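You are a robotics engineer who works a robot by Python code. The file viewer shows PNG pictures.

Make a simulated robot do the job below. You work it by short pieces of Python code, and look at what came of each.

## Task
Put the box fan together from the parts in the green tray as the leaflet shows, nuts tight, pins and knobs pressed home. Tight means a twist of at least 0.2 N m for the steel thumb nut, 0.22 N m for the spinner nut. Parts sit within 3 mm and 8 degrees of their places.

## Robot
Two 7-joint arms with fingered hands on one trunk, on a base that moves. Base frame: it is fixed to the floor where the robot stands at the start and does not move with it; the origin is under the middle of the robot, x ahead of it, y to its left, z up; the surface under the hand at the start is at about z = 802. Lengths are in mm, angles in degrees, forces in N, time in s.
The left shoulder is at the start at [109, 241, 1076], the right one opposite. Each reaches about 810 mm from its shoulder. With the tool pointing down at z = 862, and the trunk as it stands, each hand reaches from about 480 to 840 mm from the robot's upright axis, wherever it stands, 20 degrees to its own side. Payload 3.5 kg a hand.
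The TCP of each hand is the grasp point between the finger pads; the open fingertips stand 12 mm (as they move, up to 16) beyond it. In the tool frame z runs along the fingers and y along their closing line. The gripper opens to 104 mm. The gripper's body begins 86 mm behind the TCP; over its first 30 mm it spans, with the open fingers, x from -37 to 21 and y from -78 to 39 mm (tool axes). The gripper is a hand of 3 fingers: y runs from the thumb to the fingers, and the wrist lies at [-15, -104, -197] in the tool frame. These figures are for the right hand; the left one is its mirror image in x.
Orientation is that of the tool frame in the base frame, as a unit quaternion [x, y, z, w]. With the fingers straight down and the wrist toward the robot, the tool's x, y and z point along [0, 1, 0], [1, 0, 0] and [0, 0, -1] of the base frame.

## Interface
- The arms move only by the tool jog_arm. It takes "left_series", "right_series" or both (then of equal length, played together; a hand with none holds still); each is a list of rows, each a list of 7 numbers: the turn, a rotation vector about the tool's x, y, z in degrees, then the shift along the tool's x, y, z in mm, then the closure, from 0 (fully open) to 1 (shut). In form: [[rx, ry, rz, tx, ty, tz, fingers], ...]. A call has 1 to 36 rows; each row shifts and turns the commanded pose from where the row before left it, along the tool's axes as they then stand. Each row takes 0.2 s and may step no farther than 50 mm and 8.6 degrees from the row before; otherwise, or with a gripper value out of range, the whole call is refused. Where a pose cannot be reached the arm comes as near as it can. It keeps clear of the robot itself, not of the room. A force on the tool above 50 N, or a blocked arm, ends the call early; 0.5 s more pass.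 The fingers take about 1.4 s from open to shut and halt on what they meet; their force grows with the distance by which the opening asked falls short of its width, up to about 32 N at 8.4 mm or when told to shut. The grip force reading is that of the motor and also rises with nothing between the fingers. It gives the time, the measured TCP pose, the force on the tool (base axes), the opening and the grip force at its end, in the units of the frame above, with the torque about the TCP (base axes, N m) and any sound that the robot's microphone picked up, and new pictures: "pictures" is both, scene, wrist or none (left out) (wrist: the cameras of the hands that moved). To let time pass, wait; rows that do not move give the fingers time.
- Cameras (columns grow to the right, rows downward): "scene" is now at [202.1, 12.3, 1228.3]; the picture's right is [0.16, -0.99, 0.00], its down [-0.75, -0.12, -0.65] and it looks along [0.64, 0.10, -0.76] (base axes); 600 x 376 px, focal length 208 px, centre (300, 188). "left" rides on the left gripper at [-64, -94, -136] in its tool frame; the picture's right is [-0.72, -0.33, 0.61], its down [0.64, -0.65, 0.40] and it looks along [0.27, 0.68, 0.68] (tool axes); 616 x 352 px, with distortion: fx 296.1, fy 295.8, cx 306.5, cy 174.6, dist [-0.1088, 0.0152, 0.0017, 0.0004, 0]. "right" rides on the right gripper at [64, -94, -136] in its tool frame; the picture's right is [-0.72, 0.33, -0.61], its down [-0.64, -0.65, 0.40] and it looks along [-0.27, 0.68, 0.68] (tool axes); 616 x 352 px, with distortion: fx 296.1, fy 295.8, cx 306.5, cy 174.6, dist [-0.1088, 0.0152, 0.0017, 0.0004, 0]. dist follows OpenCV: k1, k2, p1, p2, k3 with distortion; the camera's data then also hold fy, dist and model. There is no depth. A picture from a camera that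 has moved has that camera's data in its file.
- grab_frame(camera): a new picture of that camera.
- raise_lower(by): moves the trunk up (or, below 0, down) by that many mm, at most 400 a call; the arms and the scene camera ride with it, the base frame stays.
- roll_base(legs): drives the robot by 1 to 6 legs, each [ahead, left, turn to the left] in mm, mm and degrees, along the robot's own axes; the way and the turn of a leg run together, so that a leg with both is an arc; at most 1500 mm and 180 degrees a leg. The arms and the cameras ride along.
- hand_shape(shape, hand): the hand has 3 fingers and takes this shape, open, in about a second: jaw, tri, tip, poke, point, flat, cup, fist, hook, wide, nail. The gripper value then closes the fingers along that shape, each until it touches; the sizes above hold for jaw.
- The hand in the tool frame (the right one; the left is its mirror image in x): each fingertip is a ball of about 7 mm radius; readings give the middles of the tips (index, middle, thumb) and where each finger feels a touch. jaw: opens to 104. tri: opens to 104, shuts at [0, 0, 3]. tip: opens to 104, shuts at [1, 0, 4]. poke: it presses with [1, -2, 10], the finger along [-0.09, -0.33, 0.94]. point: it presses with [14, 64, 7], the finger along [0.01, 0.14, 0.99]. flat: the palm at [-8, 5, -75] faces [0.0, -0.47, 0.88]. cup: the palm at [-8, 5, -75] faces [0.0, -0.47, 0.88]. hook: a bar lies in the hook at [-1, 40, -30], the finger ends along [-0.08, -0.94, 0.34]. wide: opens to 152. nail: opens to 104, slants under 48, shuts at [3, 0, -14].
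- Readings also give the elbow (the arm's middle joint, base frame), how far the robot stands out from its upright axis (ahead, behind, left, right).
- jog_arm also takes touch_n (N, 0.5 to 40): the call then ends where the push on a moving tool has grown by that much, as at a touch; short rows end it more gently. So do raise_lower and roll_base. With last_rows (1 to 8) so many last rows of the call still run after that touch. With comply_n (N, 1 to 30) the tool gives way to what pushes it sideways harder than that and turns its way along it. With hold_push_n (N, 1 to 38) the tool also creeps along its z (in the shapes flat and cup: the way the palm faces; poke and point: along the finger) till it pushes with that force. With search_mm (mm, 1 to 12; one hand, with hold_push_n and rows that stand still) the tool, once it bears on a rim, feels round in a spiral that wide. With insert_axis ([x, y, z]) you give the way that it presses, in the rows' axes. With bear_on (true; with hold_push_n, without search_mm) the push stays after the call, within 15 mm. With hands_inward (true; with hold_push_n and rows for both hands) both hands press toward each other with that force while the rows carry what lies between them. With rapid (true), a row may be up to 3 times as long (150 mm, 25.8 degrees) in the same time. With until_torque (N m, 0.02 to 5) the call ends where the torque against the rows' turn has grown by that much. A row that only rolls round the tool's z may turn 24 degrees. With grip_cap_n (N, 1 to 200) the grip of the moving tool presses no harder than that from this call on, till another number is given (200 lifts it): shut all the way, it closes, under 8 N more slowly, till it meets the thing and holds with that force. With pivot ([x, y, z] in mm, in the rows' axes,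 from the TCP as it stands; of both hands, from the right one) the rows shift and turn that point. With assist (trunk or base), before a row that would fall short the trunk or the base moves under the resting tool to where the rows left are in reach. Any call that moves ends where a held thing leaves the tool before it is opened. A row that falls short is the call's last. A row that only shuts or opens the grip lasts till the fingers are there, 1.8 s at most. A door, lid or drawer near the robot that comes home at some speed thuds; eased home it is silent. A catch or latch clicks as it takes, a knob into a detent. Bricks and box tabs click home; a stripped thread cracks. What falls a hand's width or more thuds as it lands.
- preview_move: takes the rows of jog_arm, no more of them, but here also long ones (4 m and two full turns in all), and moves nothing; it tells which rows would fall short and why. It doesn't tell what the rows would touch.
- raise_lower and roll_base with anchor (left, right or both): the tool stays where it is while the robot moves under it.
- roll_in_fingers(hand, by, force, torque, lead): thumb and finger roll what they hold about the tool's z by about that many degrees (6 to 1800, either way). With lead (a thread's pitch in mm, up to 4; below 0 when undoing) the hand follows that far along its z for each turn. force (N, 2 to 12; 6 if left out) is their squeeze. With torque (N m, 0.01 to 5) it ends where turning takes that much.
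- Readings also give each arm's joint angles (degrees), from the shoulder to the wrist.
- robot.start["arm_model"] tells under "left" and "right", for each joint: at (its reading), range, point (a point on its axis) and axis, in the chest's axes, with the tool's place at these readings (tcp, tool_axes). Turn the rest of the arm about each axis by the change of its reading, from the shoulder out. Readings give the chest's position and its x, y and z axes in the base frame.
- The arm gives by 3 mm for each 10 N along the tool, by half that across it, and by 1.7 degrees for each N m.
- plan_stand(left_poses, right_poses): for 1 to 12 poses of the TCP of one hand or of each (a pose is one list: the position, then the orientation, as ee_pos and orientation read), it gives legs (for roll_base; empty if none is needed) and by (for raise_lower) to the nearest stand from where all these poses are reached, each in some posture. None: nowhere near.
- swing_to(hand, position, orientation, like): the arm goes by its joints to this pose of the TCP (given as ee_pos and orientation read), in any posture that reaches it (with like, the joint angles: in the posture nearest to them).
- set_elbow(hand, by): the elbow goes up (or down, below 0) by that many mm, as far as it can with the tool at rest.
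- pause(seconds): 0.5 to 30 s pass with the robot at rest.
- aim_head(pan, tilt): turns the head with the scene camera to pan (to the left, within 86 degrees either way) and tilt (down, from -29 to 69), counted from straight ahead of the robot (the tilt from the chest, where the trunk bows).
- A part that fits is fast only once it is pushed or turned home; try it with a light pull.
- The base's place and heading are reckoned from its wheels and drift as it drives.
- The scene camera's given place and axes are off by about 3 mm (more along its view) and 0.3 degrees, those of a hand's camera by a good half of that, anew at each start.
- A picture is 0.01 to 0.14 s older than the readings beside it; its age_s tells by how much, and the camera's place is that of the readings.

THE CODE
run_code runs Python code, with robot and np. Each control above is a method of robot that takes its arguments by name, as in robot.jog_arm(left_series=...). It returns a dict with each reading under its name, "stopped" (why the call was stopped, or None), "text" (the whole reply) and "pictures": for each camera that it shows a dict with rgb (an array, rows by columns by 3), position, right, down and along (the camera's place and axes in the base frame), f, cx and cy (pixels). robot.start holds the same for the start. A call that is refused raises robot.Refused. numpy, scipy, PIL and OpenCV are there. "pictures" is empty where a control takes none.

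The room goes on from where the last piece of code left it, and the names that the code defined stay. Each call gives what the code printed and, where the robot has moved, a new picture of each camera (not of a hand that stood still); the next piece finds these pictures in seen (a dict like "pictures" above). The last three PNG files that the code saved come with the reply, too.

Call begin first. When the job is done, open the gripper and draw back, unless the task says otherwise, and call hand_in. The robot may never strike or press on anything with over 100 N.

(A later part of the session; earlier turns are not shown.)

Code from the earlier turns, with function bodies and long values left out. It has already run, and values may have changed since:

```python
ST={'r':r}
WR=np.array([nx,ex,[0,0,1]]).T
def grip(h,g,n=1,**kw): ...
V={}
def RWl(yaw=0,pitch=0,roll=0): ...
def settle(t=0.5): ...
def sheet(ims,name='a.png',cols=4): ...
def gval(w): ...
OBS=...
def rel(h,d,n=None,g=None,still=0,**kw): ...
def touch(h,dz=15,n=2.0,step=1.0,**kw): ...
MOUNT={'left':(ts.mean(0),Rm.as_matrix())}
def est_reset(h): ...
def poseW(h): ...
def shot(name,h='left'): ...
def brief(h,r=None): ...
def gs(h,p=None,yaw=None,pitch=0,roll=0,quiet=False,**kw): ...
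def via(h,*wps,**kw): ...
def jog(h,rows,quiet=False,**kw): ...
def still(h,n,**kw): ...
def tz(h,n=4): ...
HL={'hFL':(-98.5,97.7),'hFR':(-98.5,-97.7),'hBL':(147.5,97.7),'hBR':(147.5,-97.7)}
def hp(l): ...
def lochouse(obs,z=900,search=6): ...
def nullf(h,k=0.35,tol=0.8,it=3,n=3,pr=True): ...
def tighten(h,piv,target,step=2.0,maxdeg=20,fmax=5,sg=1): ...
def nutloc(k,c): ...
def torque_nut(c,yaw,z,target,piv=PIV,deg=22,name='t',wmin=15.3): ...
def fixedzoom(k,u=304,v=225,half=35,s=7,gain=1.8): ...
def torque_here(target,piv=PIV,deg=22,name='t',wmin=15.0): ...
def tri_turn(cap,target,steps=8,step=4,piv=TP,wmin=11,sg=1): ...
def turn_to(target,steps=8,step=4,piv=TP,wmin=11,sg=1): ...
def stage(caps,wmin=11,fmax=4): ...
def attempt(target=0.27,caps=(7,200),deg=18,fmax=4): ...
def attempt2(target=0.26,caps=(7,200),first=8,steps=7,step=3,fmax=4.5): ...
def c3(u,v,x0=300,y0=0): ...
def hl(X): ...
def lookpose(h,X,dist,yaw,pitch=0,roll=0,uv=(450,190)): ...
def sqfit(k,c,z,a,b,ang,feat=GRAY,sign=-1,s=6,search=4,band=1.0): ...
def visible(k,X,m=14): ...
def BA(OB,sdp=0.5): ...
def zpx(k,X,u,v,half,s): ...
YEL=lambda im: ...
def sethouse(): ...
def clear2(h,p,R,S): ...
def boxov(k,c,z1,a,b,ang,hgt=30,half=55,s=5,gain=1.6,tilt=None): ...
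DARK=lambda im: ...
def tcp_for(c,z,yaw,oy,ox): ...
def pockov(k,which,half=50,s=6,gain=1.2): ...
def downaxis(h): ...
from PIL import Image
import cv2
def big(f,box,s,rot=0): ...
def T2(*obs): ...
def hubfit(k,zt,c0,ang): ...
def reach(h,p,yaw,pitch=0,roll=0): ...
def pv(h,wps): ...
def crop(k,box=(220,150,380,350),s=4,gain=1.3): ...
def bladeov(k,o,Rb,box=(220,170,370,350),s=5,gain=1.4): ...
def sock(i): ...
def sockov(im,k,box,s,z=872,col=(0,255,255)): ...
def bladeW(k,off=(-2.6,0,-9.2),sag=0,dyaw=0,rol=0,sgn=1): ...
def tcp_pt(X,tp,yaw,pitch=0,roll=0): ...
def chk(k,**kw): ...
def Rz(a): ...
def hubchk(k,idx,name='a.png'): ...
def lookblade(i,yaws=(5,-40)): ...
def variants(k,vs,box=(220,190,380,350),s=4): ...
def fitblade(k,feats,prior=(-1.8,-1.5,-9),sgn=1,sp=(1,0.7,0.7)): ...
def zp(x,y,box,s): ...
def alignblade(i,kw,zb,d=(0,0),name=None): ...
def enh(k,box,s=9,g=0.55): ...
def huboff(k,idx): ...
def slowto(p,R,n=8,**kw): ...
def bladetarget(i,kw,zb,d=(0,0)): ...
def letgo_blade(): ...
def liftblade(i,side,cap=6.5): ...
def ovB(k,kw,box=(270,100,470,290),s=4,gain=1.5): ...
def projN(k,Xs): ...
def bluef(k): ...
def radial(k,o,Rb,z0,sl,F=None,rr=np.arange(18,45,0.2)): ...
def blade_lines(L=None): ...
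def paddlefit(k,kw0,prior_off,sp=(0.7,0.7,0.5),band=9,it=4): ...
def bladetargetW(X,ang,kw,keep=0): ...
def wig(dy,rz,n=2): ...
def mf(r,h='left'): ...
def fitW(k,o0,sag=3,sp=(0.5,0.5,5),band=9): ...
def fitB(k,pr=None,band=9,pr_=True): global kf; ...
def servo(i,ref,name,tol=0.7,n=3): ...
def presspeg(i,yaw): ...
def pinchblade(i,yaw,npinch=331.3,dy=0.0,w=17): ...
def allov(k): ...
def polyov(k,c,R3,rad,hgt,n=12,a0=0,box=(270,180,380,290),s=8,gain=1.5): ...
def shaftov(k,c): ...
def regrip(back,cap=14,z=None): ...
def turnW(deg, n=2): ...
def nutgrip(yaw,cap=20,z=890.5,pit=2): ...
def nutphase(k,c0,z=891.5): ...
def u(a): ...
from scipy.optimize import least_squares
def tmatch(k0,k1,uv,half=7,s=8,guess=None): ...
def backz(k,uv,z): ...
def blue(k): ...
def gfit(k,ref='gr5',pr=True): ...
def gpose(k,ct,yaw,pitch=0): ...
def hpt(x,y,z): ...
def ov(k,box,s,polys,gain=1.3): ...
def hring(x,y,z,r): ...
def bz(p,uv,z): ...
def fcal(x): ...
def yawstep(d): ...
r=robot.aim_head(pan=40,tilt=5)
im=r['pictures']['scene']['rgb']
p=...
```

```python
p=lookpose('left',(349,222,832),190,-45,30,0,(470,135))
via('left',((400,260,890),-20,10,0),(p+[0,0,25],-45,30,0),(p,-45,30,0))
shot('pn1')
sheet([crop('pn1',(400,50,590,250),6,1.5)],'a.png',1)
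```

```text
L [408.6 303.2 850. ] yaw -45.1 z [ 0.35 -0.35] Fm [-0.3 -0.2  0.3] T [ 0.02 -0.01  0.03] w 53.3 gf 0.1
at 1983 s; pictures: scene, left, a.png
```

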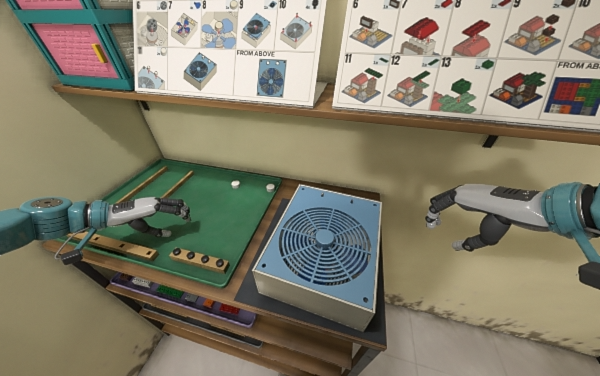

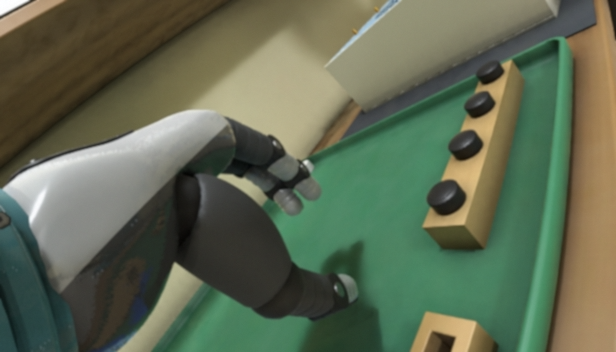

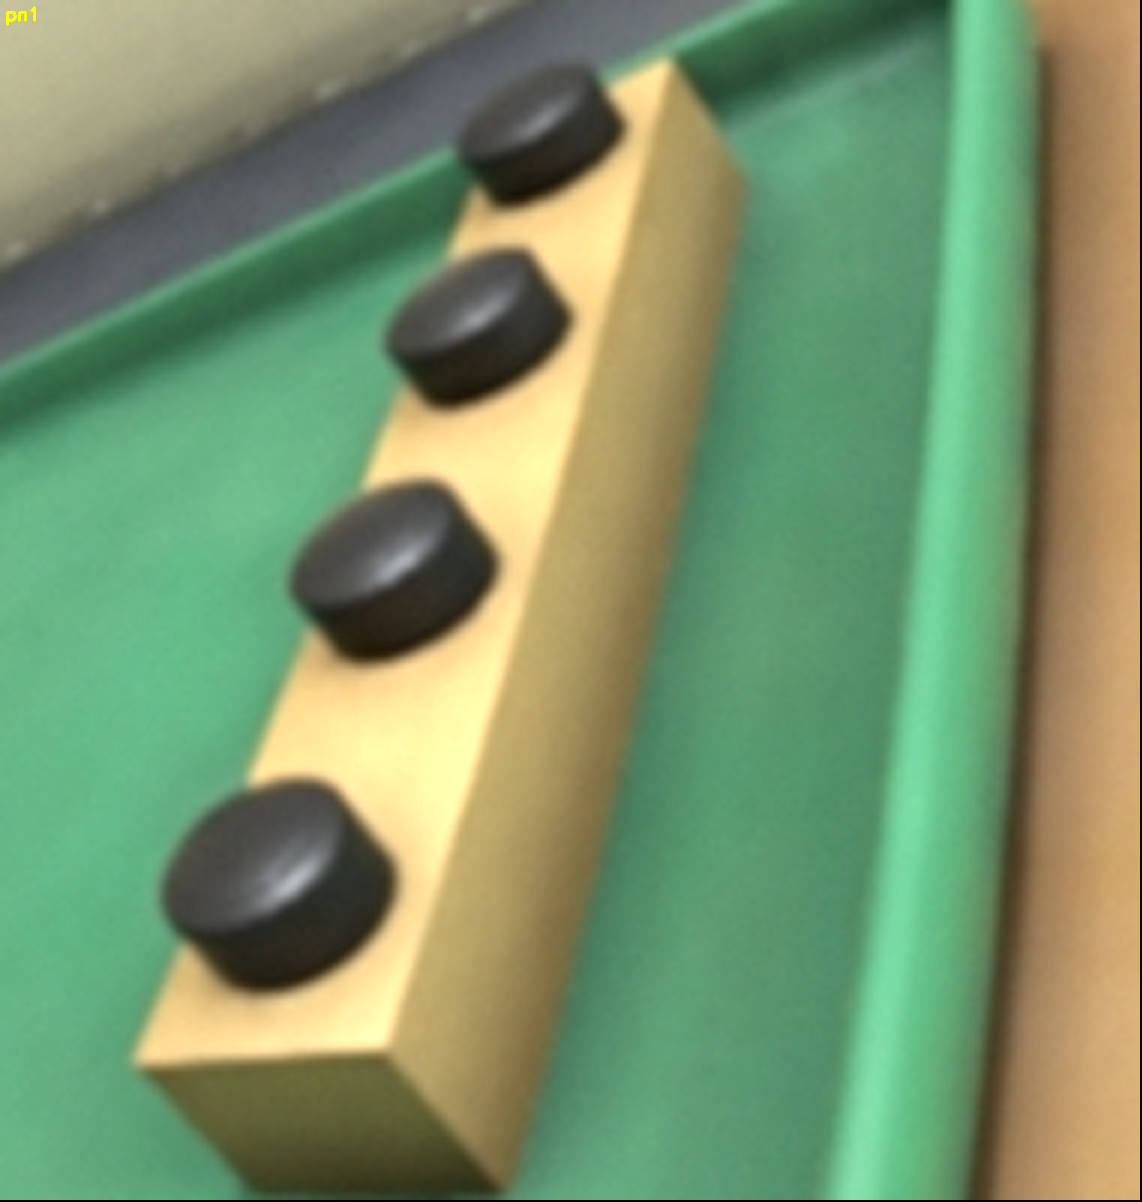

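```python
def darkcont(k,uv,rad=26,thr=None,s=4,ch='max'):
    x0,y0=int(uv[0]-rad),int(uv[1]-rad); im=V[k]['rgb'][max(y0,0):y0+2*rad,max(x0,0):x0+2*rad].astype(np.float32); x0=max(x0,0); y0=max(y0,0)
    g=cv2.resize(im.max(-1) if ch=='max' else im[...,1],None,fx=s,fy=s,interpolation=cv2.INTER_CUBIC)
    m=(g<thr).astype(np.uint8); m=cv2.morphologyEx(m,cv2.MORPH_OPEN,np.ones((5,5),np.uint8))
    cs,_=cv2.findContours(m,cv2.RETR_EXTERNAL,cv2.CHAIN_APPROX_NONE); c0=((np.array(uv)-[x0,y0])+0.5)*s
    c=max(cs,key=lambda c:cv2.pointPolygonTest(c,tuple(map(float,c0)),True))
    hull=cv2.convexHull(c)[:,0,:].astype(float)
    return (hull+0.5)/s-0.5+[x0,y0]
ANG=np.linspace(0,2*np.pi,36,endpoint=False); DIRS=np.c_[np.cos(ANG),np.sin(ANG)]
def cylpts(c,r,z0,z1,R=np.eye(3)):
    a=np.linspace(0,2*np.pi,48,endpoint=False); ring=np.c_[r*np.cos(a),r*np.sin(a)]
    return np.array(c)+np.vstack([np.c_[ring,a*0+z0],np.c_[ring,a*0+z1]])@R.T
pin0=[(349,262.5),(349,222.5),(349,182.5),(349,142.5)]
data=[]
for k in ('pn0','pn1'):
    for i,c in enumerate(pin0):
        uv=projN(k,[[c[0],c[1],832]])[0]
        if uv[1]>325: continue
        cont=darkcont(k,uv,26,95 if k=='pn1' else 100); data.append((k,i,(cont@DIRS.T).max(0)))
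def fp(x):
    out=[]
    for k,i,sup in data:
        U=projN(k,cylpts([x[3+2*i],x[4+2*i],0],x[0],x[1],x[2])); out.append((U@DIRS.T).max(0)-sup)
    return np.concatenate(out)
r=least_squares(fp,np.r_[9,828,836,np.ravel(pin0)],loss='soft_l1',f_scale=0.4); print(r.x,np.sqrt(np.mean(r.fun**2)))
PINS=r.x[3:].reshape(4,2)
```

```text
[  8.87 826.15 834.19 348.6  264.91 349.31 224.85 349.49 184.85 349.88 144.96] 7.379221675725889
at 1983 s; pictures: none, as the robot has not moved
```

```python
print([ (k,i,round(float(np.sqrt(np.mean(e**2))),2)) for (k,i,s),e in zip(data,r.fun.reshape(len(data),-1))])
data=[d for d,e in zip(data,r.fun.reshape(len(data),-1)) if np.sqrt(np.mean(e**2))<1.0]
r=least_squares(fp,r.x,loss='soft_l1',f_scale=0.4); print(r.x,np.sqrt(np.mean(r.fun**2))); PINS=r.x[3:].reshape(4,2)
via('left',((409,303,890),-45,30,0),((400,260,900),-10,0,0))
for k in ('hFL','hFR','hBL','hBR'):
    q=hp(HL[k])
    for yaw in (0,-20,-40):
        print(k,q,yaw,pv('left',[((400,150,960),yaw,0,0),((q[0],q[1],950),yaw,0,0),((q[0],q[1],912),yaw,0,0)])[:200])
for i in (0,3):
    for yaw in (0,-20): print(i,yaw,pv('left',[((*PINS[i],880),yaw,0,0),((*PINS[i],835),yaw,0,0)])[:200])
```

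```text
[('pn0', 1, 9.27), ('pn0', 2, 0.78), ('pn0', 3, 0.48), ('pn1', 0, 0.49), ('pn1', 1, 0.75), ('pn1', 2, 0.71), ('pn1', 3, 17.12)]
[  8.72 826.35 834.25 348.36 265.17 348.58 225.16 349.33 184.92 349.73 145.02] 0.5894911156961897
L [400.3 261.1 900.7] yaw -10.2 z [ 0.01 -0.  ] Fm [ 0.2 -0.7 -0.3] T [-0.01 -0.02  0.  ] w 53.3 gf 0.2
hFL [334.07  15.5 ] 0 left hand would fall short: row 4, 5, 6 (row 4: joint 4 at its end (1 is at the shoulder); short by 15.0 mm and 0.0 degrees; the last pose is in reach with the trunk moved by 100.0 mm; with assist the
hFL [334.07  15.5 ] -20 left hand would fall short: row 5, 6 (row 5: joint 4 at its end (1 is at the shoulder); short by 39.0 mm and 0.0 degrees; the last pose is in reach with the trunk moved by 100.0 mm; with assist the ro
hFL [334.07  15.5 ] -40 left hand would fall short: row 6, 7 (row 6: joint 4 at its end (1 is at the shoulder); short by 37.0 mm and 0.0 degrees; the last pose is in reach with the trunk moved by 50.0 mm; with assist the rob
hFR [ 321.14 -179.47] 0 left hand would fall short: row 5, 6 (row 5: joint 4 at its end (1 is at the shoulder); short by 48.0 mm and 0.0 degrees; another posture of the arm reaches the last pose; with assist the robot looks 
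hFR [ 321.14 -179.47] -20 every row is in reach
hFR [ 321.14 -179.47] -40 every row is in reach
hBL [579.53  -0.77] 0 every row is in reach
hBL [579.53  -0.77] -20 every row is in reach
hBL [579.53  -0.77] -40 every row is in reach
hBR [ 566.6  -195.74] 0 every row is in reach
hBR [ 566.6  -195.74] -20 every row is in reach
hBR [ 566.6  -195.74] -40 every row is in reach
0 0 every row is in reach
0 -20 every row is in reach
3 0 left hand would fall short: row 3 (row 3: joint 4 at its end (1 is at the shoulder); short by 41.0 mm and 3.0 degrees; the last pose is in reach with the trunk moved by 50.0 mm; with assist the robot 
3 -20 left hand would fall short: row 3 (row 3: joint 4 at its end (1 is at the shoulder); short by 11.0 mm and 1.0 degrees; another posture of the arm reaches the last pose; with assist the robot looks for
at 1986 s; pictures: scene, left
```

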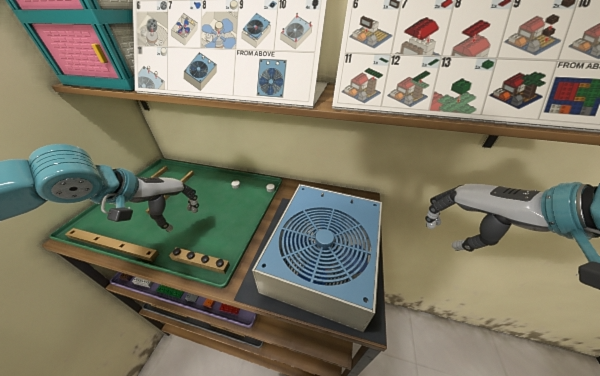

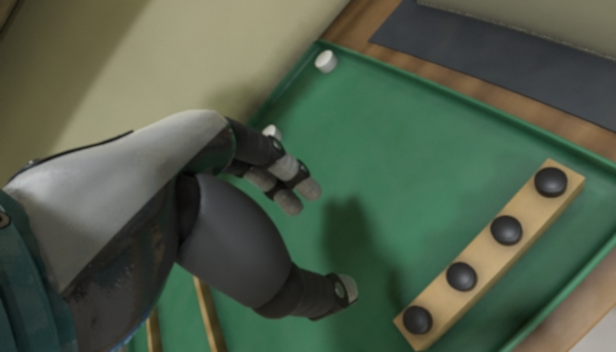

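```python
r=robot.raise_lower(by=120); ST['r']=r; est_reset('left'); est_reset('right'); settle(); brief('left'); brief('right'); print(ST['r']['chest position'],ST['r']['chest axes'],ST['r']['left_joint angles'])
for k in ('hFL','hFR','hBL','hBR'):
    q=hp(HL[k])
    for yaw in (10,0,-20):
        print(k,q,yaw,pv('left',[((350,200,900),0,0,0),((350,200,960),yaw,0,0),((q[0],q[1],950),yaw,0,0),((q[0],q[1],912),yaw,0,0)])[:200])
for i in (0,3):
    for yaw in (0,-20): print(i,yaw,pv('left',[((*PINS[i],880),yaw,0,0),((*PINS[i],835),yaw,0,0)])[:200])
```

```text
L [ 400.8  259.6 1019.6] yaw -10.2 z [ 0.01 -0.  ] Fm [-0.3 -0.1  0. ] T [ 0.05 -0.02 -0.01] w 53.3 gf 0.0
R [ 439.1 -300.7 1101. ] yaw 45.0 z [0.12 0.12] Fm [ 0.1 -0.1  0.5] T [-0.04  0.    0.  ] w 32.8 gf 0.0
[-24.6, -128.0, 1241.8] [[0.9835, -0.1499, -0.101], [0.1507, 0.9886, 0.0], [0.0998, -0.0152, 0.9949]] [62.0, 89.4, -60.5, 120.0, 72.0, -51.8, 26.2]
hFL [334.07  15.5 ] 10 every row is in reach
hFL [334.07  15.5 ] 0 every row is in reach
hFL [334.07  15.5 ] -20 every row is in reach
hFR [ 321.14 -179.47] 10 every row is in reach
hFR [ 321.14 -179.47] 0 every row is in reach
hFR [ 321.14 -179.47] -20 every row is in reach
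hBL [579.53  -0.77] 10 every row is in reach
hBL [579.53  -0.77] 0 every row is in reach
hBL [579.53  -0.77] -20 every row is in reach
hBR [ 566.6  -195.74] 10 every row is in reach
hBR [ 566.6  -195.74] 0 every row is in reach
hBR [ 566.6  -195.74] -20 every row is in reach
0 0 every row is in reach
0 -20 every row is in reach
3 0 every row is in reach
3 -20 every row is in reach
at 1989 s; pictures: scene, right, left
```

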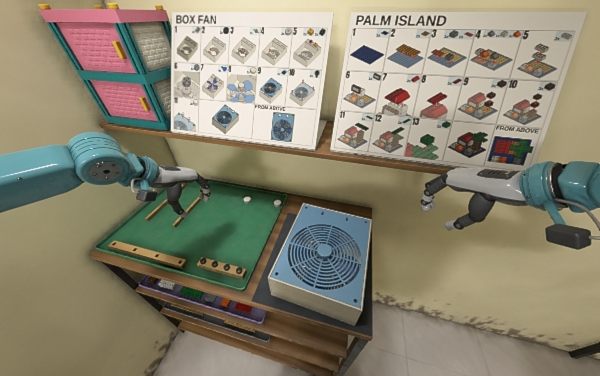

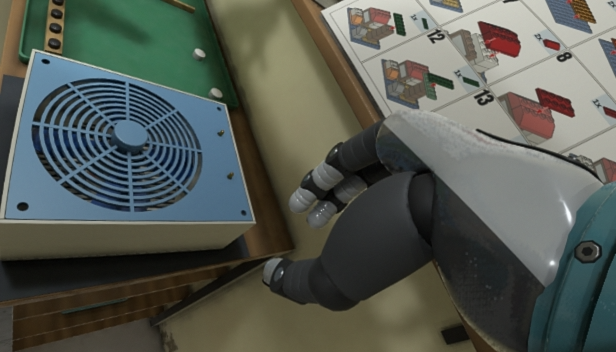

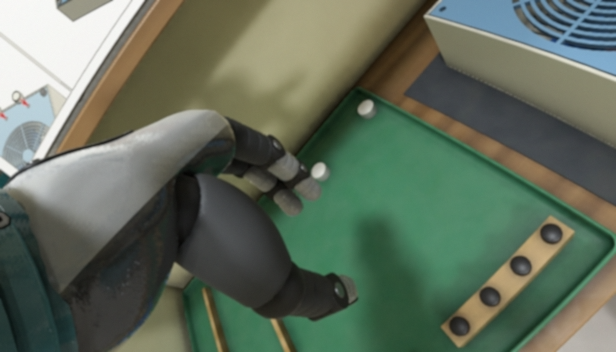

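```python
r=robot.aim_head(pan=-60,tilt=35); Image.fromarray(cv2.resize(r['pictures']['scene']['rgb'],None,fx=2,fy=2)).save('a.png'); print(r['right_elbow'],WR.T@np.array(r['right_elbow']))
robot.aim_head(pan=15,tilt=50);
```

```text
[103.7, -619.2, 1149.1] [ 195.66 -596.56 1149.1 ]
at 1993 s; pictures: scene, a.png
```

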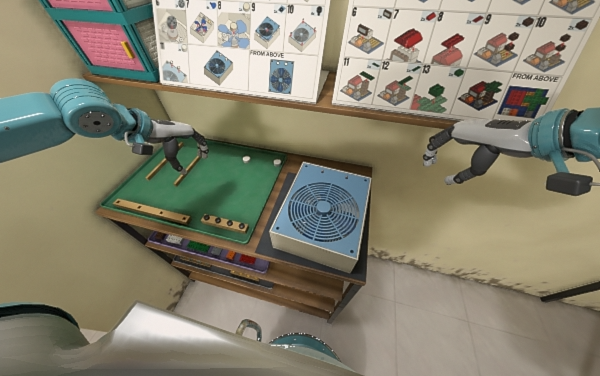

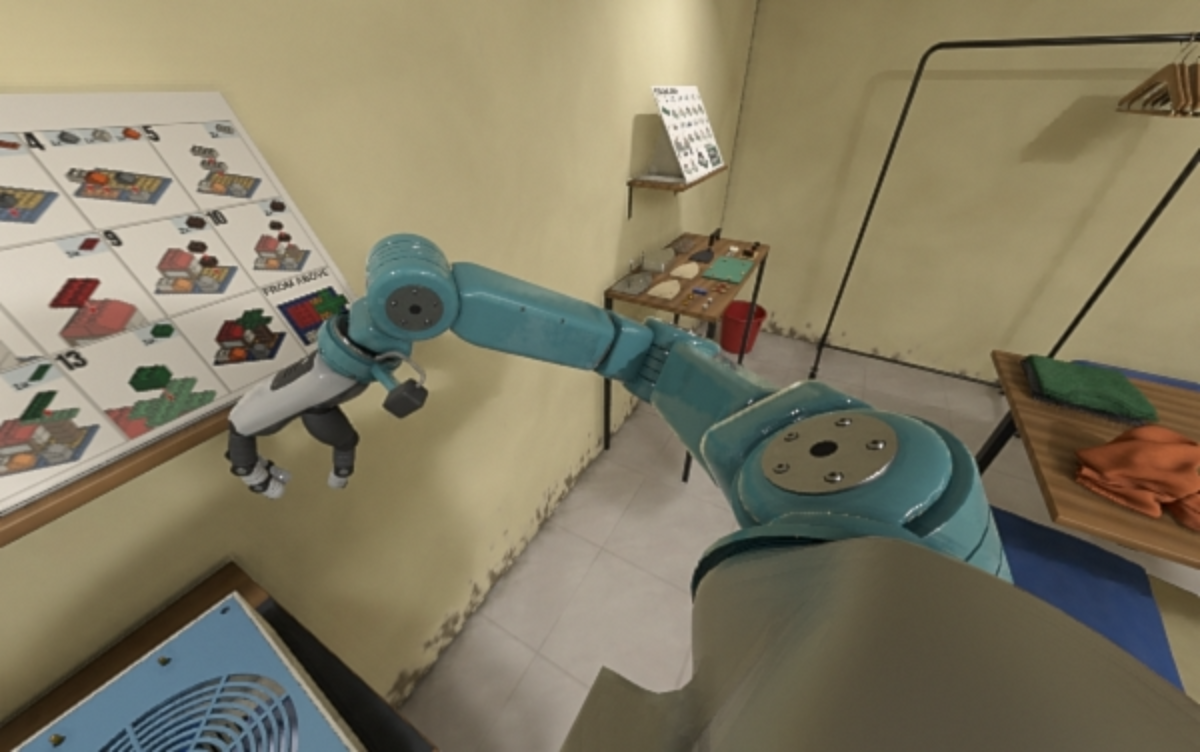

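```python
OBS['pins']=('b',(337,130,800),(361,280,835))
for yaw,pit in ((60,35),(75,35),(60,45)):
    p=lookpose('right',(321,-179,910),240,yaw,pit,0,(130,150)); R=RWl(yaw,pit,0)
    print(yaw,pit,p,p+R@MOUNT['right'][0],pv('right',[((430,-400,1050),50,20,0),(p,yaw,pit,0)])[:150])
gs('left',(PINS[0][0],PINS[0][1],880),0,0,0)
for w in (30,22,16,12):
    grip('left',gval(w),grip_cap_n=6,quiet=True); settle(); 
    print(w,ST['r']['left_grip_width'],np.mean([robot.pause(seconds=0.5)['left_fingertips'] for i in range(3)],0).tolist())
grip('left',gval(30)); settle();
```

```text
60 35 [ 387.12 -281.17  958.84] [ 253.9  -383.52 1016.16] every row is in reach
75 35 [ 411.31 -260.57  958.84] [ 309.12 -393.92 1016.16] every row is in reach
60 45 [ 383.3  -287.78  948.48] [ 246.28 -396.71  977.96] every row is in reach
L [347.4 266.1 880.2] yaw -0.1 z [ 0. -0.] Fm [ 0.1  0.  -0.5] T [-0.01 -0.01  0.04] w 53.3 gf 0.1
30 30.9 [[-8.0, 22.7, 4.3], [8.7, 22.600000000000005, 4.2], [-0.5, -23.600000000000005, 3.1]]
22 23.4 [[-8.9, 18.5, 3.7000000000000006], [9.3, 18.9, 3.5], [0.20000000000000004, -19.9, 2.7000000000000006]]
16 17.4 [[-9.3, 16.1, 4.0], [9.1, 15.199999999999998, 4.2], [0.10000000000000002, -16.7, 2.7000000000000006]]
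12 12.2 [[-8.9, 14.300000000000002, 3.9], [8.7, 13.300000000000002, 3.2000000000000006], [-0.4000000000000001, -15.300000000000002, 3.0]]
L [347.4 266.1 880.2] yaw -0.1 z [ 0. -0.] Fm [-0.1  0.2  0.1] T [ 0.   -0.01 -0.01] w 28.7 gf 0.1
at 2008 s; pictures: scene, left
```

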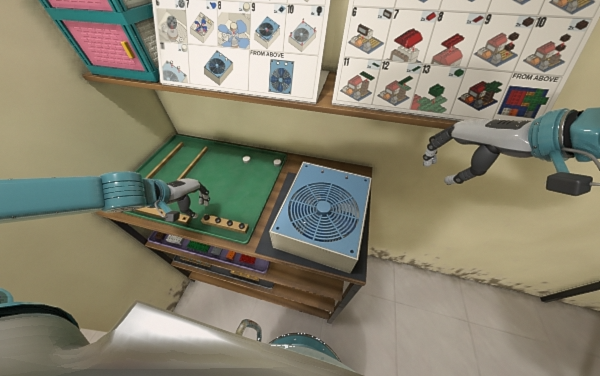

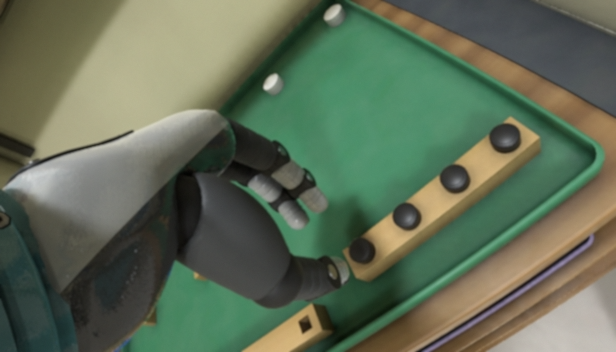

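```python
def pinfit(k,c,z0=826.3,z1=834.2,r=8.8,thr=None,free=False,pr=True,rad=24):
    uv=projN(k,[[c[0],c[1],(z0+z1)/2]])[0]; best=None
    for th in ([thr] if thr else (60,70,80,90,100)):
        try: cont=darkcont(k,uv,rad,th)
        except Exception: continue
        sup=(cont@DIRS.T).max(0)
        f=lambda x: (projN(k,cylpts([x[0],x[1],0],r,z0,z1))@DIRS.T).max(0)-sup+x[2]
        s=least_squares(f,np.r_[c[:2],0],loss='soft_l1',f_scale=0.4); sc=np.sqrt(np.mean(s.fun**2))+0.3*abs(s.x[2])
        if best is None or sc<best[0]: best=(sc,s.x,th)
    if pr: print('pinfit',k,best)
    return best[1][:2]
shot('pn2')
for i in range(4): pinfit('pn2',PINS[i])
```

```text
pinfit pn2 (np.float64(3.658601805736833), array([353.32, 261.48,   4.42]), 60)
pinfit pn2 (np.float64(0.41476384970378827), array([349.24, 223.12,  -0.43]), 90)
pinfit pn2 (np.float64(0.39970773709653573), array([349.44, 183.34,  -0.39]), 90)
pinfit pn2 (np.float64(0.372510017918281), array([349.72, 143.51,   0.03]), 100)
at 2008 s; pictures: none, as the robot has not moved
```

```python
def pinpose(c,z,yaw=0,pit=3):
    R=RWl(yaw,pit,0); off=R@np.array([0,-1.8,3.3]); return np.array([c[0]-off[0],c[1]-off[1],z]),R
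p,R=pinpose((349.0,263.1),850); gs('left',p,R=R,ignore=('pins',))
shot('pn3')
for i in range(1,4): pinfit('pn3',PINS[i])
sheet([crop('pn3',(270,150,440,310),6,1.5)],'a.png',1)
```

```text
L [350.7 263.3 850. ] yaw 0.4 z [ 0.05 -0.  ] Fm [0.1 0.  0.2] T [0.   0.   0.02] w 28.8 gf 0.0
pinfit pn3 (np.float64(0.3618865708904453), array([349.68, 223.59,  -0.15]), 100)
pinfit pn3 (np.float64(0.32870036777550293), array([349.85, 183.58,  -0.17]), 100)
pinfit pn3 (np.float64(0.3215983536155974), array([350.09, 143.57,  -0.05]), 100)
at 2010 s; pictures: scene, left, a.png
```

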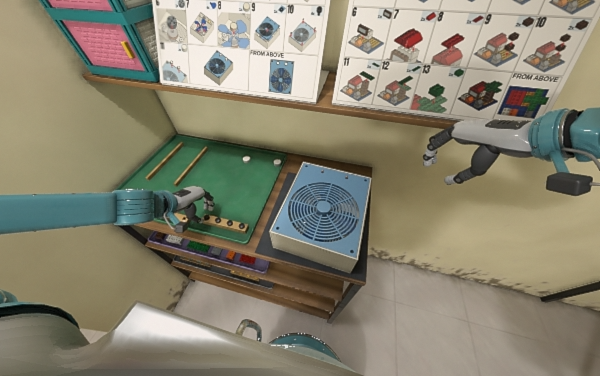

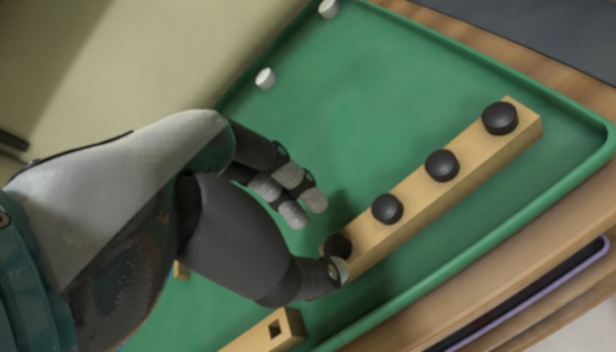

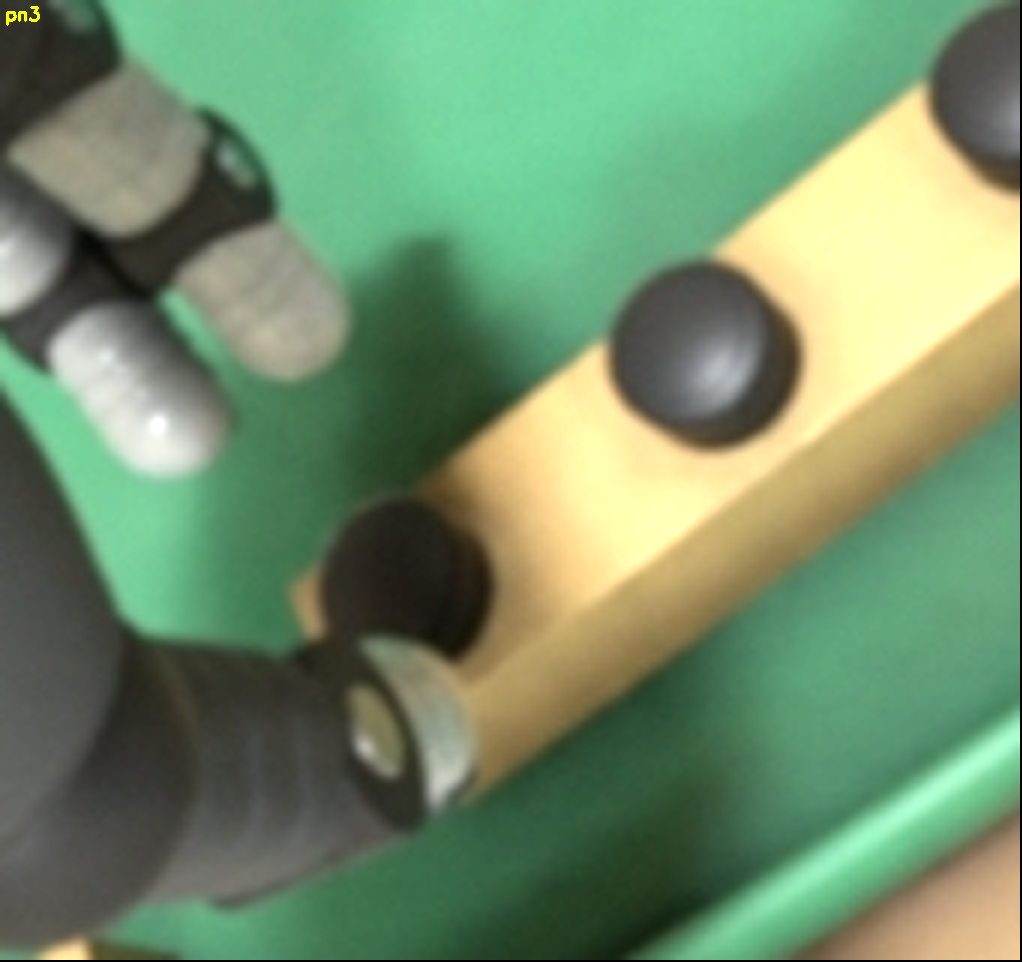

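```python
p,R=pinpose((349.5,263.6),835.3); p0,_=poseW('left')
rel('left',[p[0]-p0[0],p[1]-p0[1],-4],n=1,still=1,quiet=True)
r=touch('left',poseW('left')[0][2]-835.3,2.5,1.0); still('left',2)
shot('pn4')
grip('left',gval(21),grip_cap_n=5); print(tz('left',3))
grip('left',1,grip_cap_n=5); still('left',3); print(tz('left',3), ST['r']['left_fingertips'])
shot('pn5')
sheet([crop(k,(270,170,400,300),5,1.5) for k in ('pn4','pn5')],'a.png',2)
```

```text
L [351.2 263.8 835.4] yaw 0.4 z [0.05 0.  ] F [ 0.2 -0.4  0.2] T [-0.03  0.03  0.02] w 28.8 gf 0.2
L [351.2 263.8 835.4] yaw 0.4 z [0.05 0.  ] Fm [-0.2  0.4 -0.3] T [-0.02 -0.01  0.01] w 28.8 gf 0.1
L [351.3 263.5 835.5] yaw 0.4 z [0.05 0.  ] Fm [-0.6  0.2  0.2] T [-0.01  0.02 -0.03] w 23.6 gf 0.0
    left_touch: [-, -, [-0.5, -10.2, 3.7]]
[ 0.01  0.   -0.    0.04  0.21 -0.07]
L [351.3 263.4 835.6] yaw 0.4 z [0.05 0.  ] Fm [-0.6 -0.2  0.4] T [-0.03  0.04 -0.02] w 7.7 gf 3.4
    left_touch: [[-6.1, 4.8, 5.3], [5.4, 4.9, 5.4], [1.7, -10.9, 4.0]]
L [351.3 263.4 835.6] yaw 0.4 z [0.05 0.  ] Fm [ 0.2 -0.1  0.1] T [-0.05  0.02  0.02] w 7.1 gf 4.2
    left_touch: [[-5.6, 5.1, 5.5], [6.2, 4.6, 5.4], [0.5, -11.3, 3.8]]
[ 0.01 -0.   -0.01 -0.2  -0.27 -0.17] [[-8.6, 9.0, 4.1], [7.9, 8.6, 3.9], [0.7, -17.1, 2.3]]
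at 2018 s; pictures: scene, left, a.png
```

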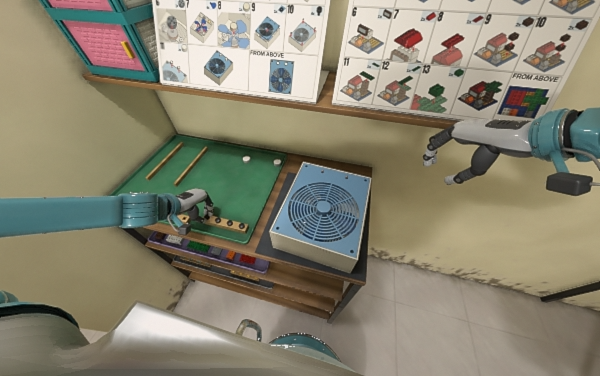

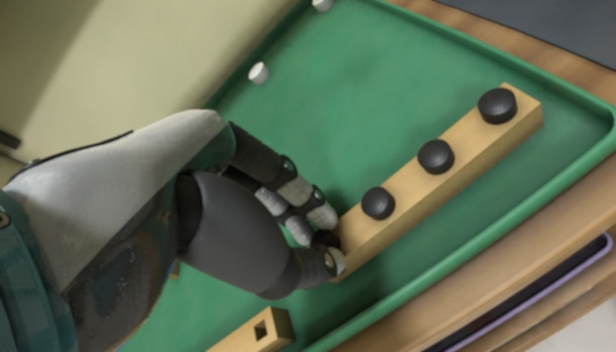

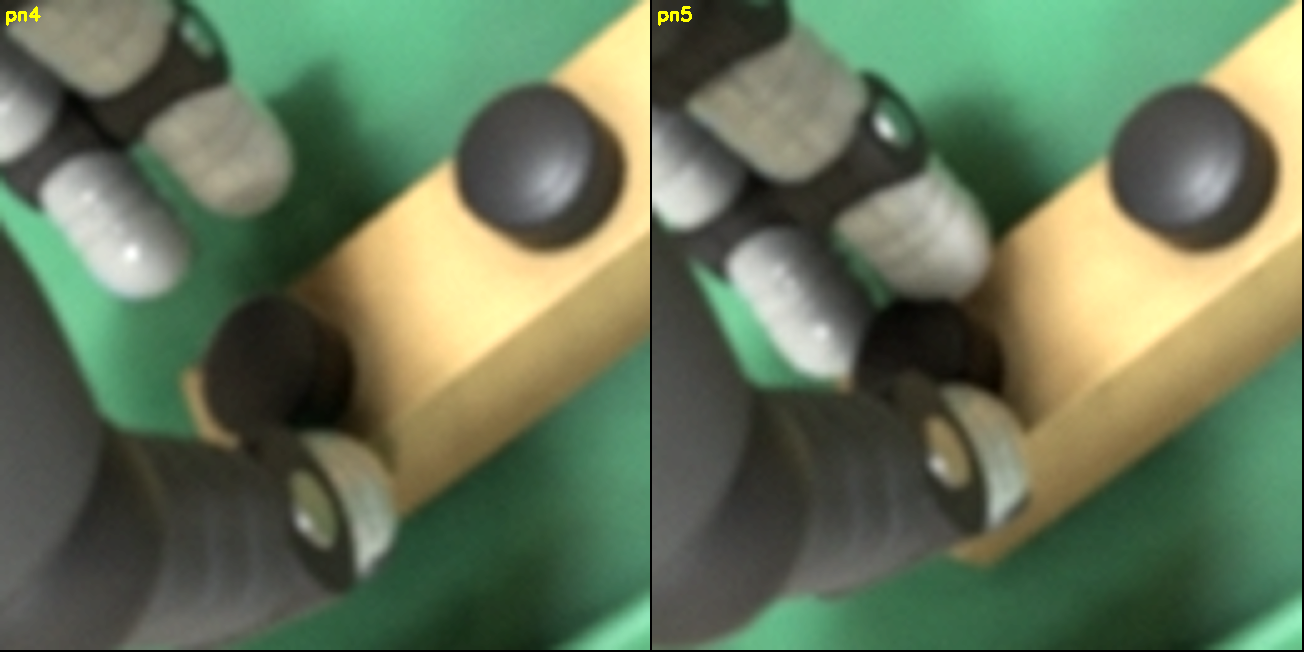

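```python
jog('left',[[0,0,0,0,0,0,gval(w)] for w in (14,20,26)],quiet=True)
rel('left',[-0.7,0,-2.5],n=3,still=2)
grip('left',gval(18),grip_cap_n=5); print(tz('left',3))
grip('left',1,grip_cap_n=5); still('left',3); print(tz('left',3), ST['r']['left_fingertips'],ST['r']['left_touch'])
shot('pn6')
sheet([crop(k,(270,170,400,300),5,1.5) for k in ('pn5','pn6')],'a.png',2)
```

```text
L [350.8 263.2 833.5] yaw 0.4 z [0.05 0.  ] Fm [ 0.1 -0.1 -0. ] T [ 0.01 -0.01  0.01] w 23.3 gf 0.0
L [350.9 263.3 833.5] yaw 0.4 z [0.05 0.  ] Fm [-1.   0.2  0.9] T [-0.02  0.04  0.01] w 21.0 gf 5.0
    left_touch: [-, -, [-0.4, -9.5, 5.1]]
[-0.02 -0.    0.   -0.62 -0.13  1.13]
L [351.  263.4 833.8] yaw 0.4 z [0.05 0.  ] Fm [0.5 0.5 1.8] T [-0.01  0.02  0.  ] w 9.4 gf 5.4
    left_touch: [[-8.3, 5.6, 8.2], [5.1, 7.4, 8.1], [1.0, -12.1, 4.6]]
L [351.  263.4 833.8] yaw 0.4 z [0.05 0.  ] Fm [ 1.7 -0.   2.8] T [-0.01 -0.    0.  ] w 8.9 gf 5.0
    left_touch: [[-9.6, 6.8, 8.6], [6.3, 6.9, 7.9], [1.1, -10.7, 4.4]]
[ 0.   -0.01  0.01  1.87  0.15  2.73] [[-9.5, 8.2, 5.6], [8.8, 11.0, 3.7], [-0.1, -16.4, 2.9]] [[-9.9, 7.0, 9.4], [6.4, 7.2, 7.7], [0.4, -10.8, 4.7]]
at 2026 s; pictures: scene, a.png
```

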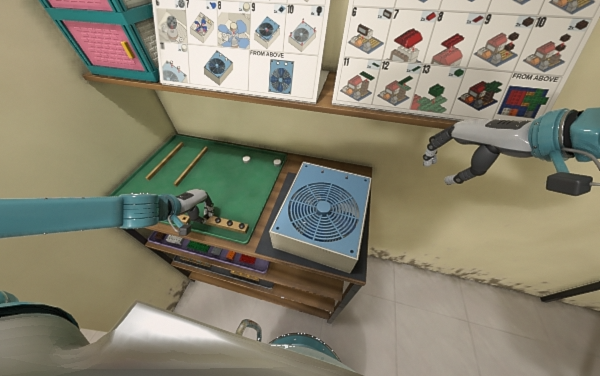

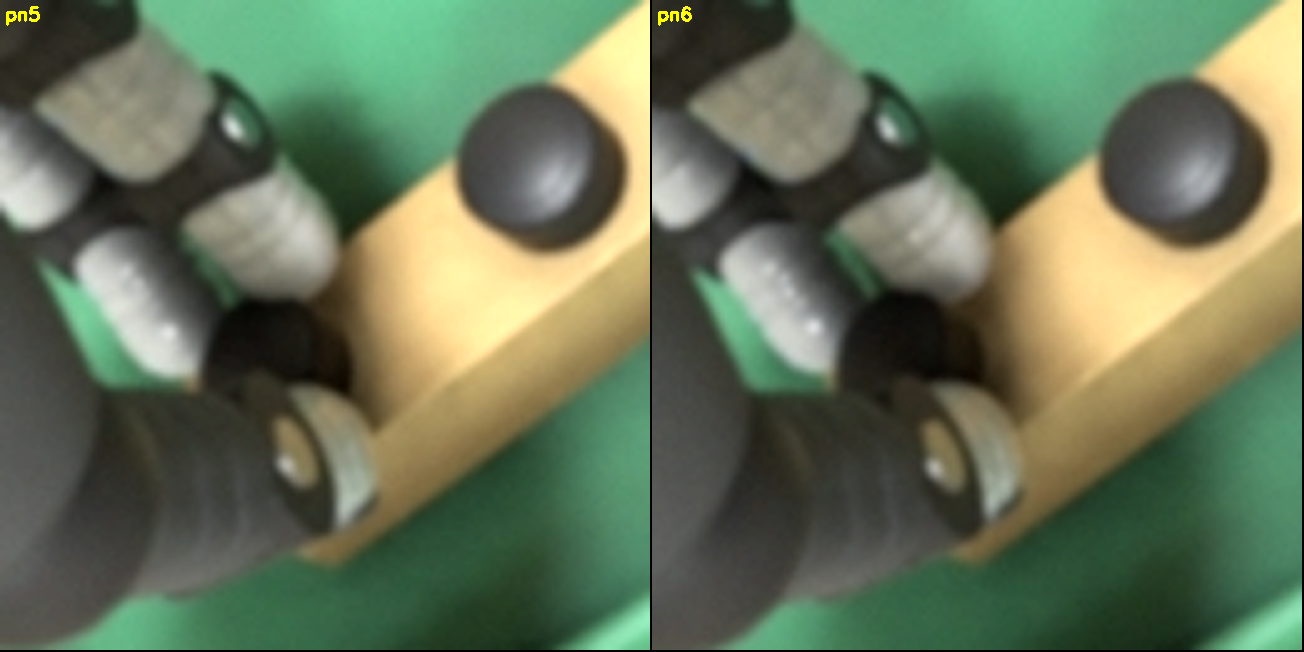

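```python
for dz in (0.7,0.7,1.5,3,4):
    rel('left',[0,0,dz],n=2,still=2)
shot('pn7'); still('left',10); shot('pn8'); print(ST['r']['left_fingertips'])
sheet([crop(k,(270,170,400,300),5,1.8) for k in ('pn7','pn8')],'a.png',2)
```

```text
L [351.  263.5 834.6] yaw 0.4 z [0.05 0.  ] Fm [2.7 0.4 0.3] T [-0.01 -0.03  0.  ] w 9.0 gf 4.6
    left_touch: [[-8.9, 6.7, 8.8], [5.2, 8.2, 8.3], [0.5, -11.5, 4.1]]
L [351.  263.5 835.3] yaw 0.4 z [0.05 0.  ] Fm [3.1 0.7 0.1] T [ 0.02 -0.01  0.03] w 9.0 gf 5.5
    left_touch: [[-9.0, 7.3, 9.2], [5.0, 7.9, 8.4], [1.2, -10.3, 3.8]]
L [351.1 263.1 836.9] yaw 0.4 z [0.05 0.  ] Fm [-0.1 -0.5  0.3] T [ 0.02 -0.01  0.01] w 9.0 gf 5.6
    left_touch: [[-5.1, 4.5, 3.1], [6.8, 4.8, 3.1], [1.6, -11.6, 2.8]]
L [351.1 262.9 839.9] yaw 0.4 z [0.05 0.  ] Fm [ 0.2 -0.1 -0. ] T [-0.03 -0.02  0.02] w 8.9 gf 4.8
    left_touch: [[-5.1, 4.6, 4.4], [6.9, 4.6, 3.2], [0.7, -11.8, 3.8]]
L [350.8 263.  843.9] yaw 0.4 z [0.05 0.  ] Fm [-0.2  0.  -0.1] T [-0.    0.03 -0.03] w 8.9 gf 4.6
    left_touch: [[-5.3, 4.6, 4.2], [7.2, 4.6, 2.9], [1.1, -11.6, 3.3]]
L [351.1 263.3 843.6] yaw 0.4 z [0.05 0.  ] Fm [ 0.1 -0.  -0.2] T [-0.02  0.02 -0.04] w 6.8 gf 5.3
    left_touch: [[-4.4, 2.9, 4.2], [6.7, 4.9, 2.8], [1.1, -11.5, 3.6]]
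[[-9.0, 6.9, 3.7], [9.5, 10.3, 3.6], [1.7, -17.2, 3.9]]
at 2033 s; pictures: scene, left, a.png
```

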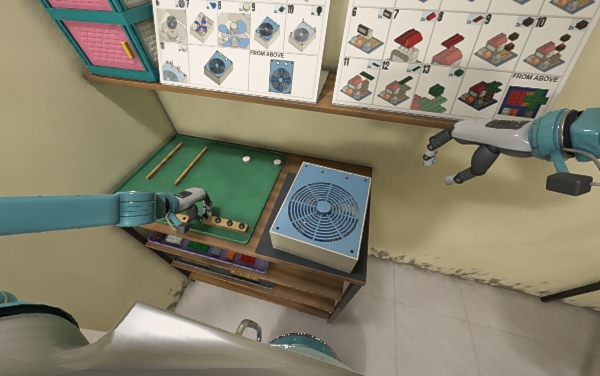

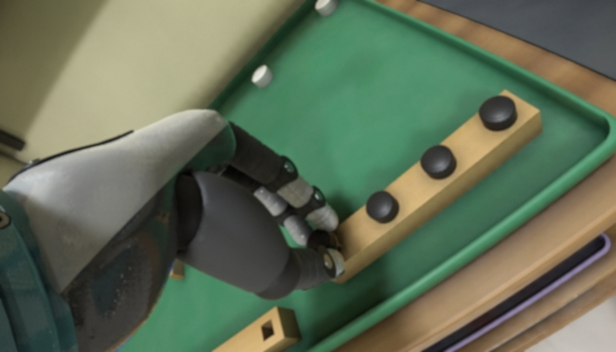

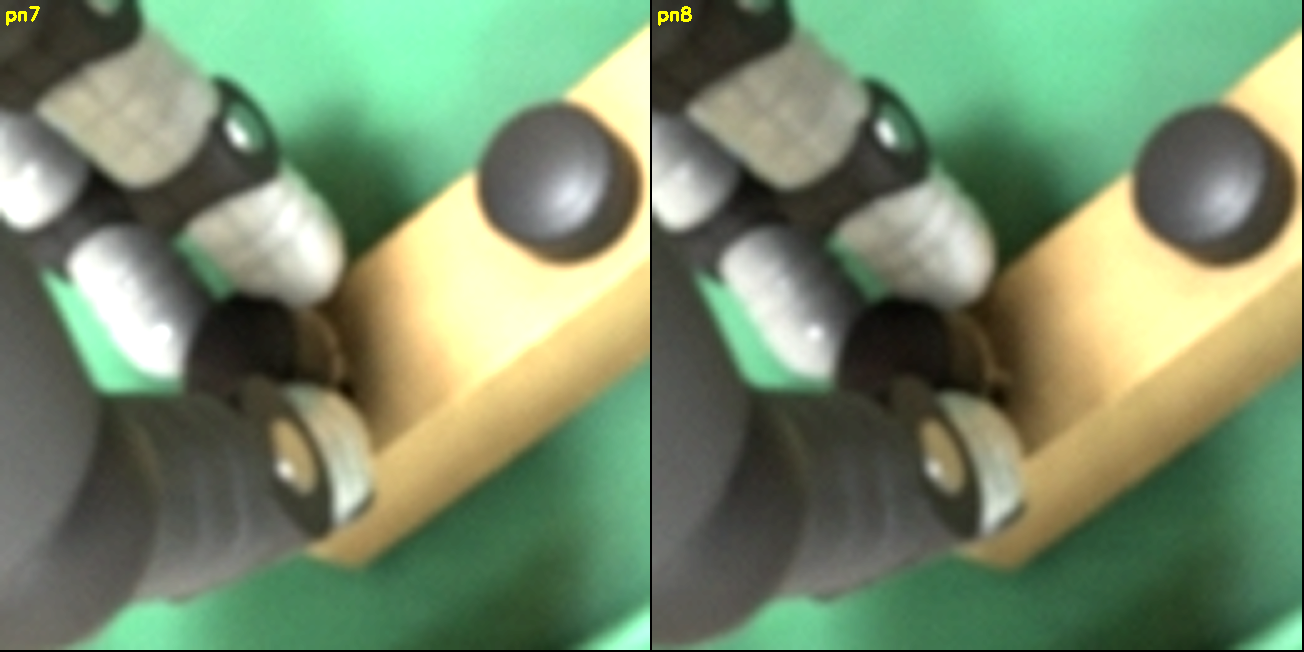

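```python
rel('left',[0,0,22],n=8,still=2)
shot('pn9')
gs('left',(430,200,880),0,3,0,step=15)
shot('pn10')
sheet([crop(k,(270,170,400,300),5,1.8) for k in ('pn9','pn10')],'a.png',2)
```

```text
L [351.3 263.  865.3] yaw 0.4 z [0.05 0.  ] Fm [-0.6 -0.1  0.1] T [-0.01 -0.01  0.01] w 7.1 gf 5.2
    left_touch: [[-4.8, 4.4, 4.2], [6.7, 4.7, 3.6], [1.0, -10.6, 4.0]]
L [430.5 199.7 880. ] yaw -0.1 z [0.05 0.  ] Fm [ 0.1 -0.2 -0.4] T [ 0.01 -0.02  0.03] w 7.1 gf 5.0
    left_touch: [[-5.6, 3.0, 3.6], [6.7, 5.6, 2.5], [0.9, -11.0, 4.1]]
at 2038 s; pictures: scene, left, a.png
```

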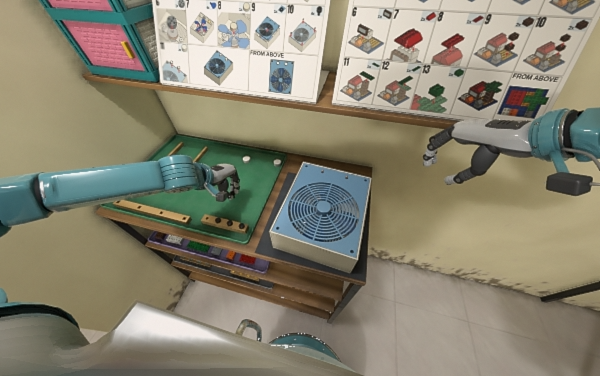

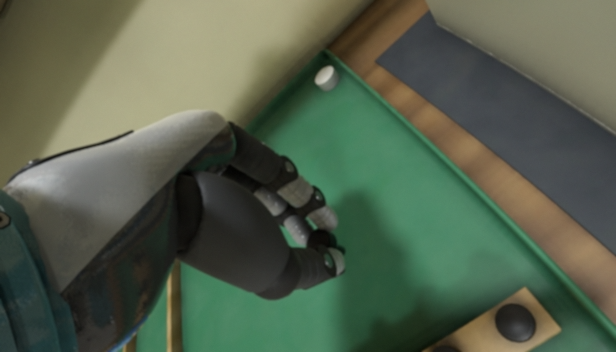

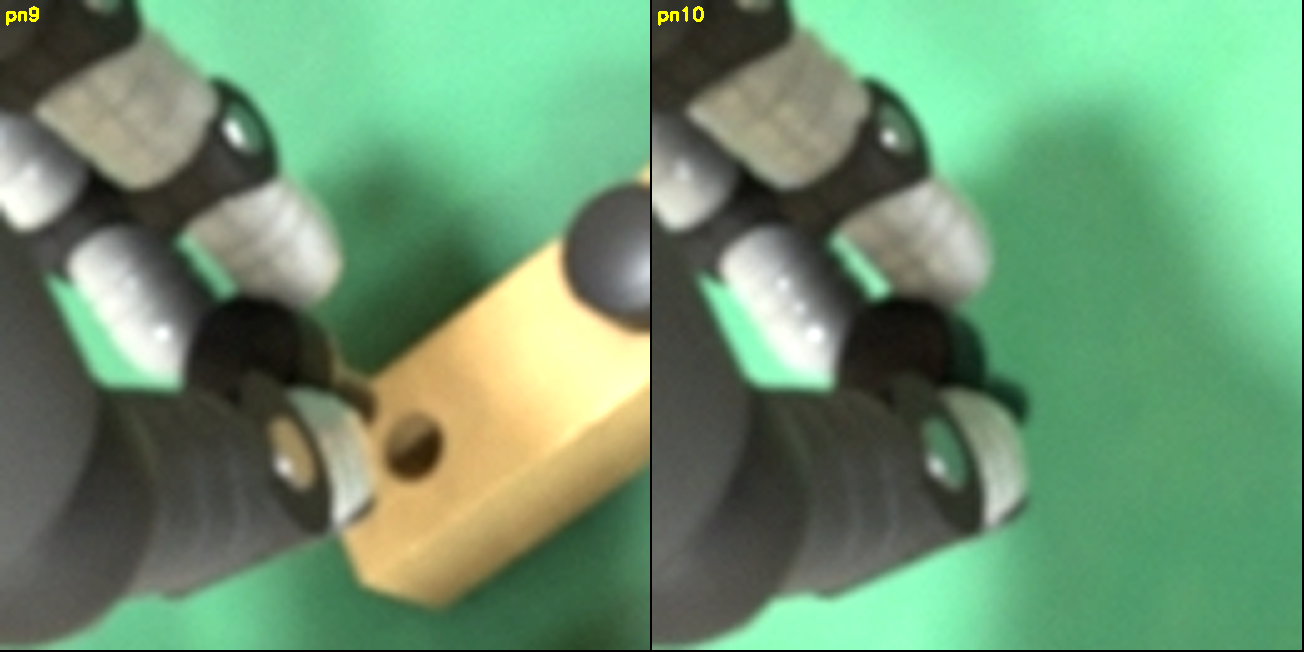

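```python
hw=backz('pn9',(352.2,258.6),826.3); P,R=V['pn9']['tcp']; print('rack hole',hw,'tool',R.T@(hw-P))
p=lookpose('right',(321,-179,915),250,60,45,0,(130,150)); print(p)
via('right',((430,-400,1050),50,20,0),(p+[0,-30,20],60,45,0),(p,60,45,0))
q=hp(HL['hFR'])
via('left',((430,200,965),0,3,0),((400,-60,965),0,3,0),((q[0]+2,q[1],960),0,3,0),step=20)
shot('pf0'); shot('rf0','right')
sheet([crop('pf0',(270,170,400,300),5,1.5),crop('rf0',(60,60,220,220),4,1.3)],'a.png',2)
```

```text
rack hole [348.2  264.41 826.3 ] tool [ 1.59 -5.2  38.76]
[ 380.19 -296.85  956.31]
R [ 378.8 -297.4  955.5] yaw 60.0 z [0.34 0.62] Fm [-0.2 -0.   0.4] T [ 0.   -0.02 -0.01] w 32.8 gf 0.1
    left_touch: [[-5.0, 4.3, 4.0], [7.3, 5.5, 2.8], [1.3, -11.4, 4.3]]
L [ 323.9 -179.3  959.3] yaw 0.4 z [0.06 0.  ] Fm [ 0.2 -0.2  0.5] T [-0.02  0.04  0.  ] w 7.8 gf 5.3
    left_touch: [[-5.7, 3.7, 4.2], [7.2, 5.3, 3.4], [0.6, -11.3, 4.3]]
at 2049 s; pictures: scene, right, left, a.png
```

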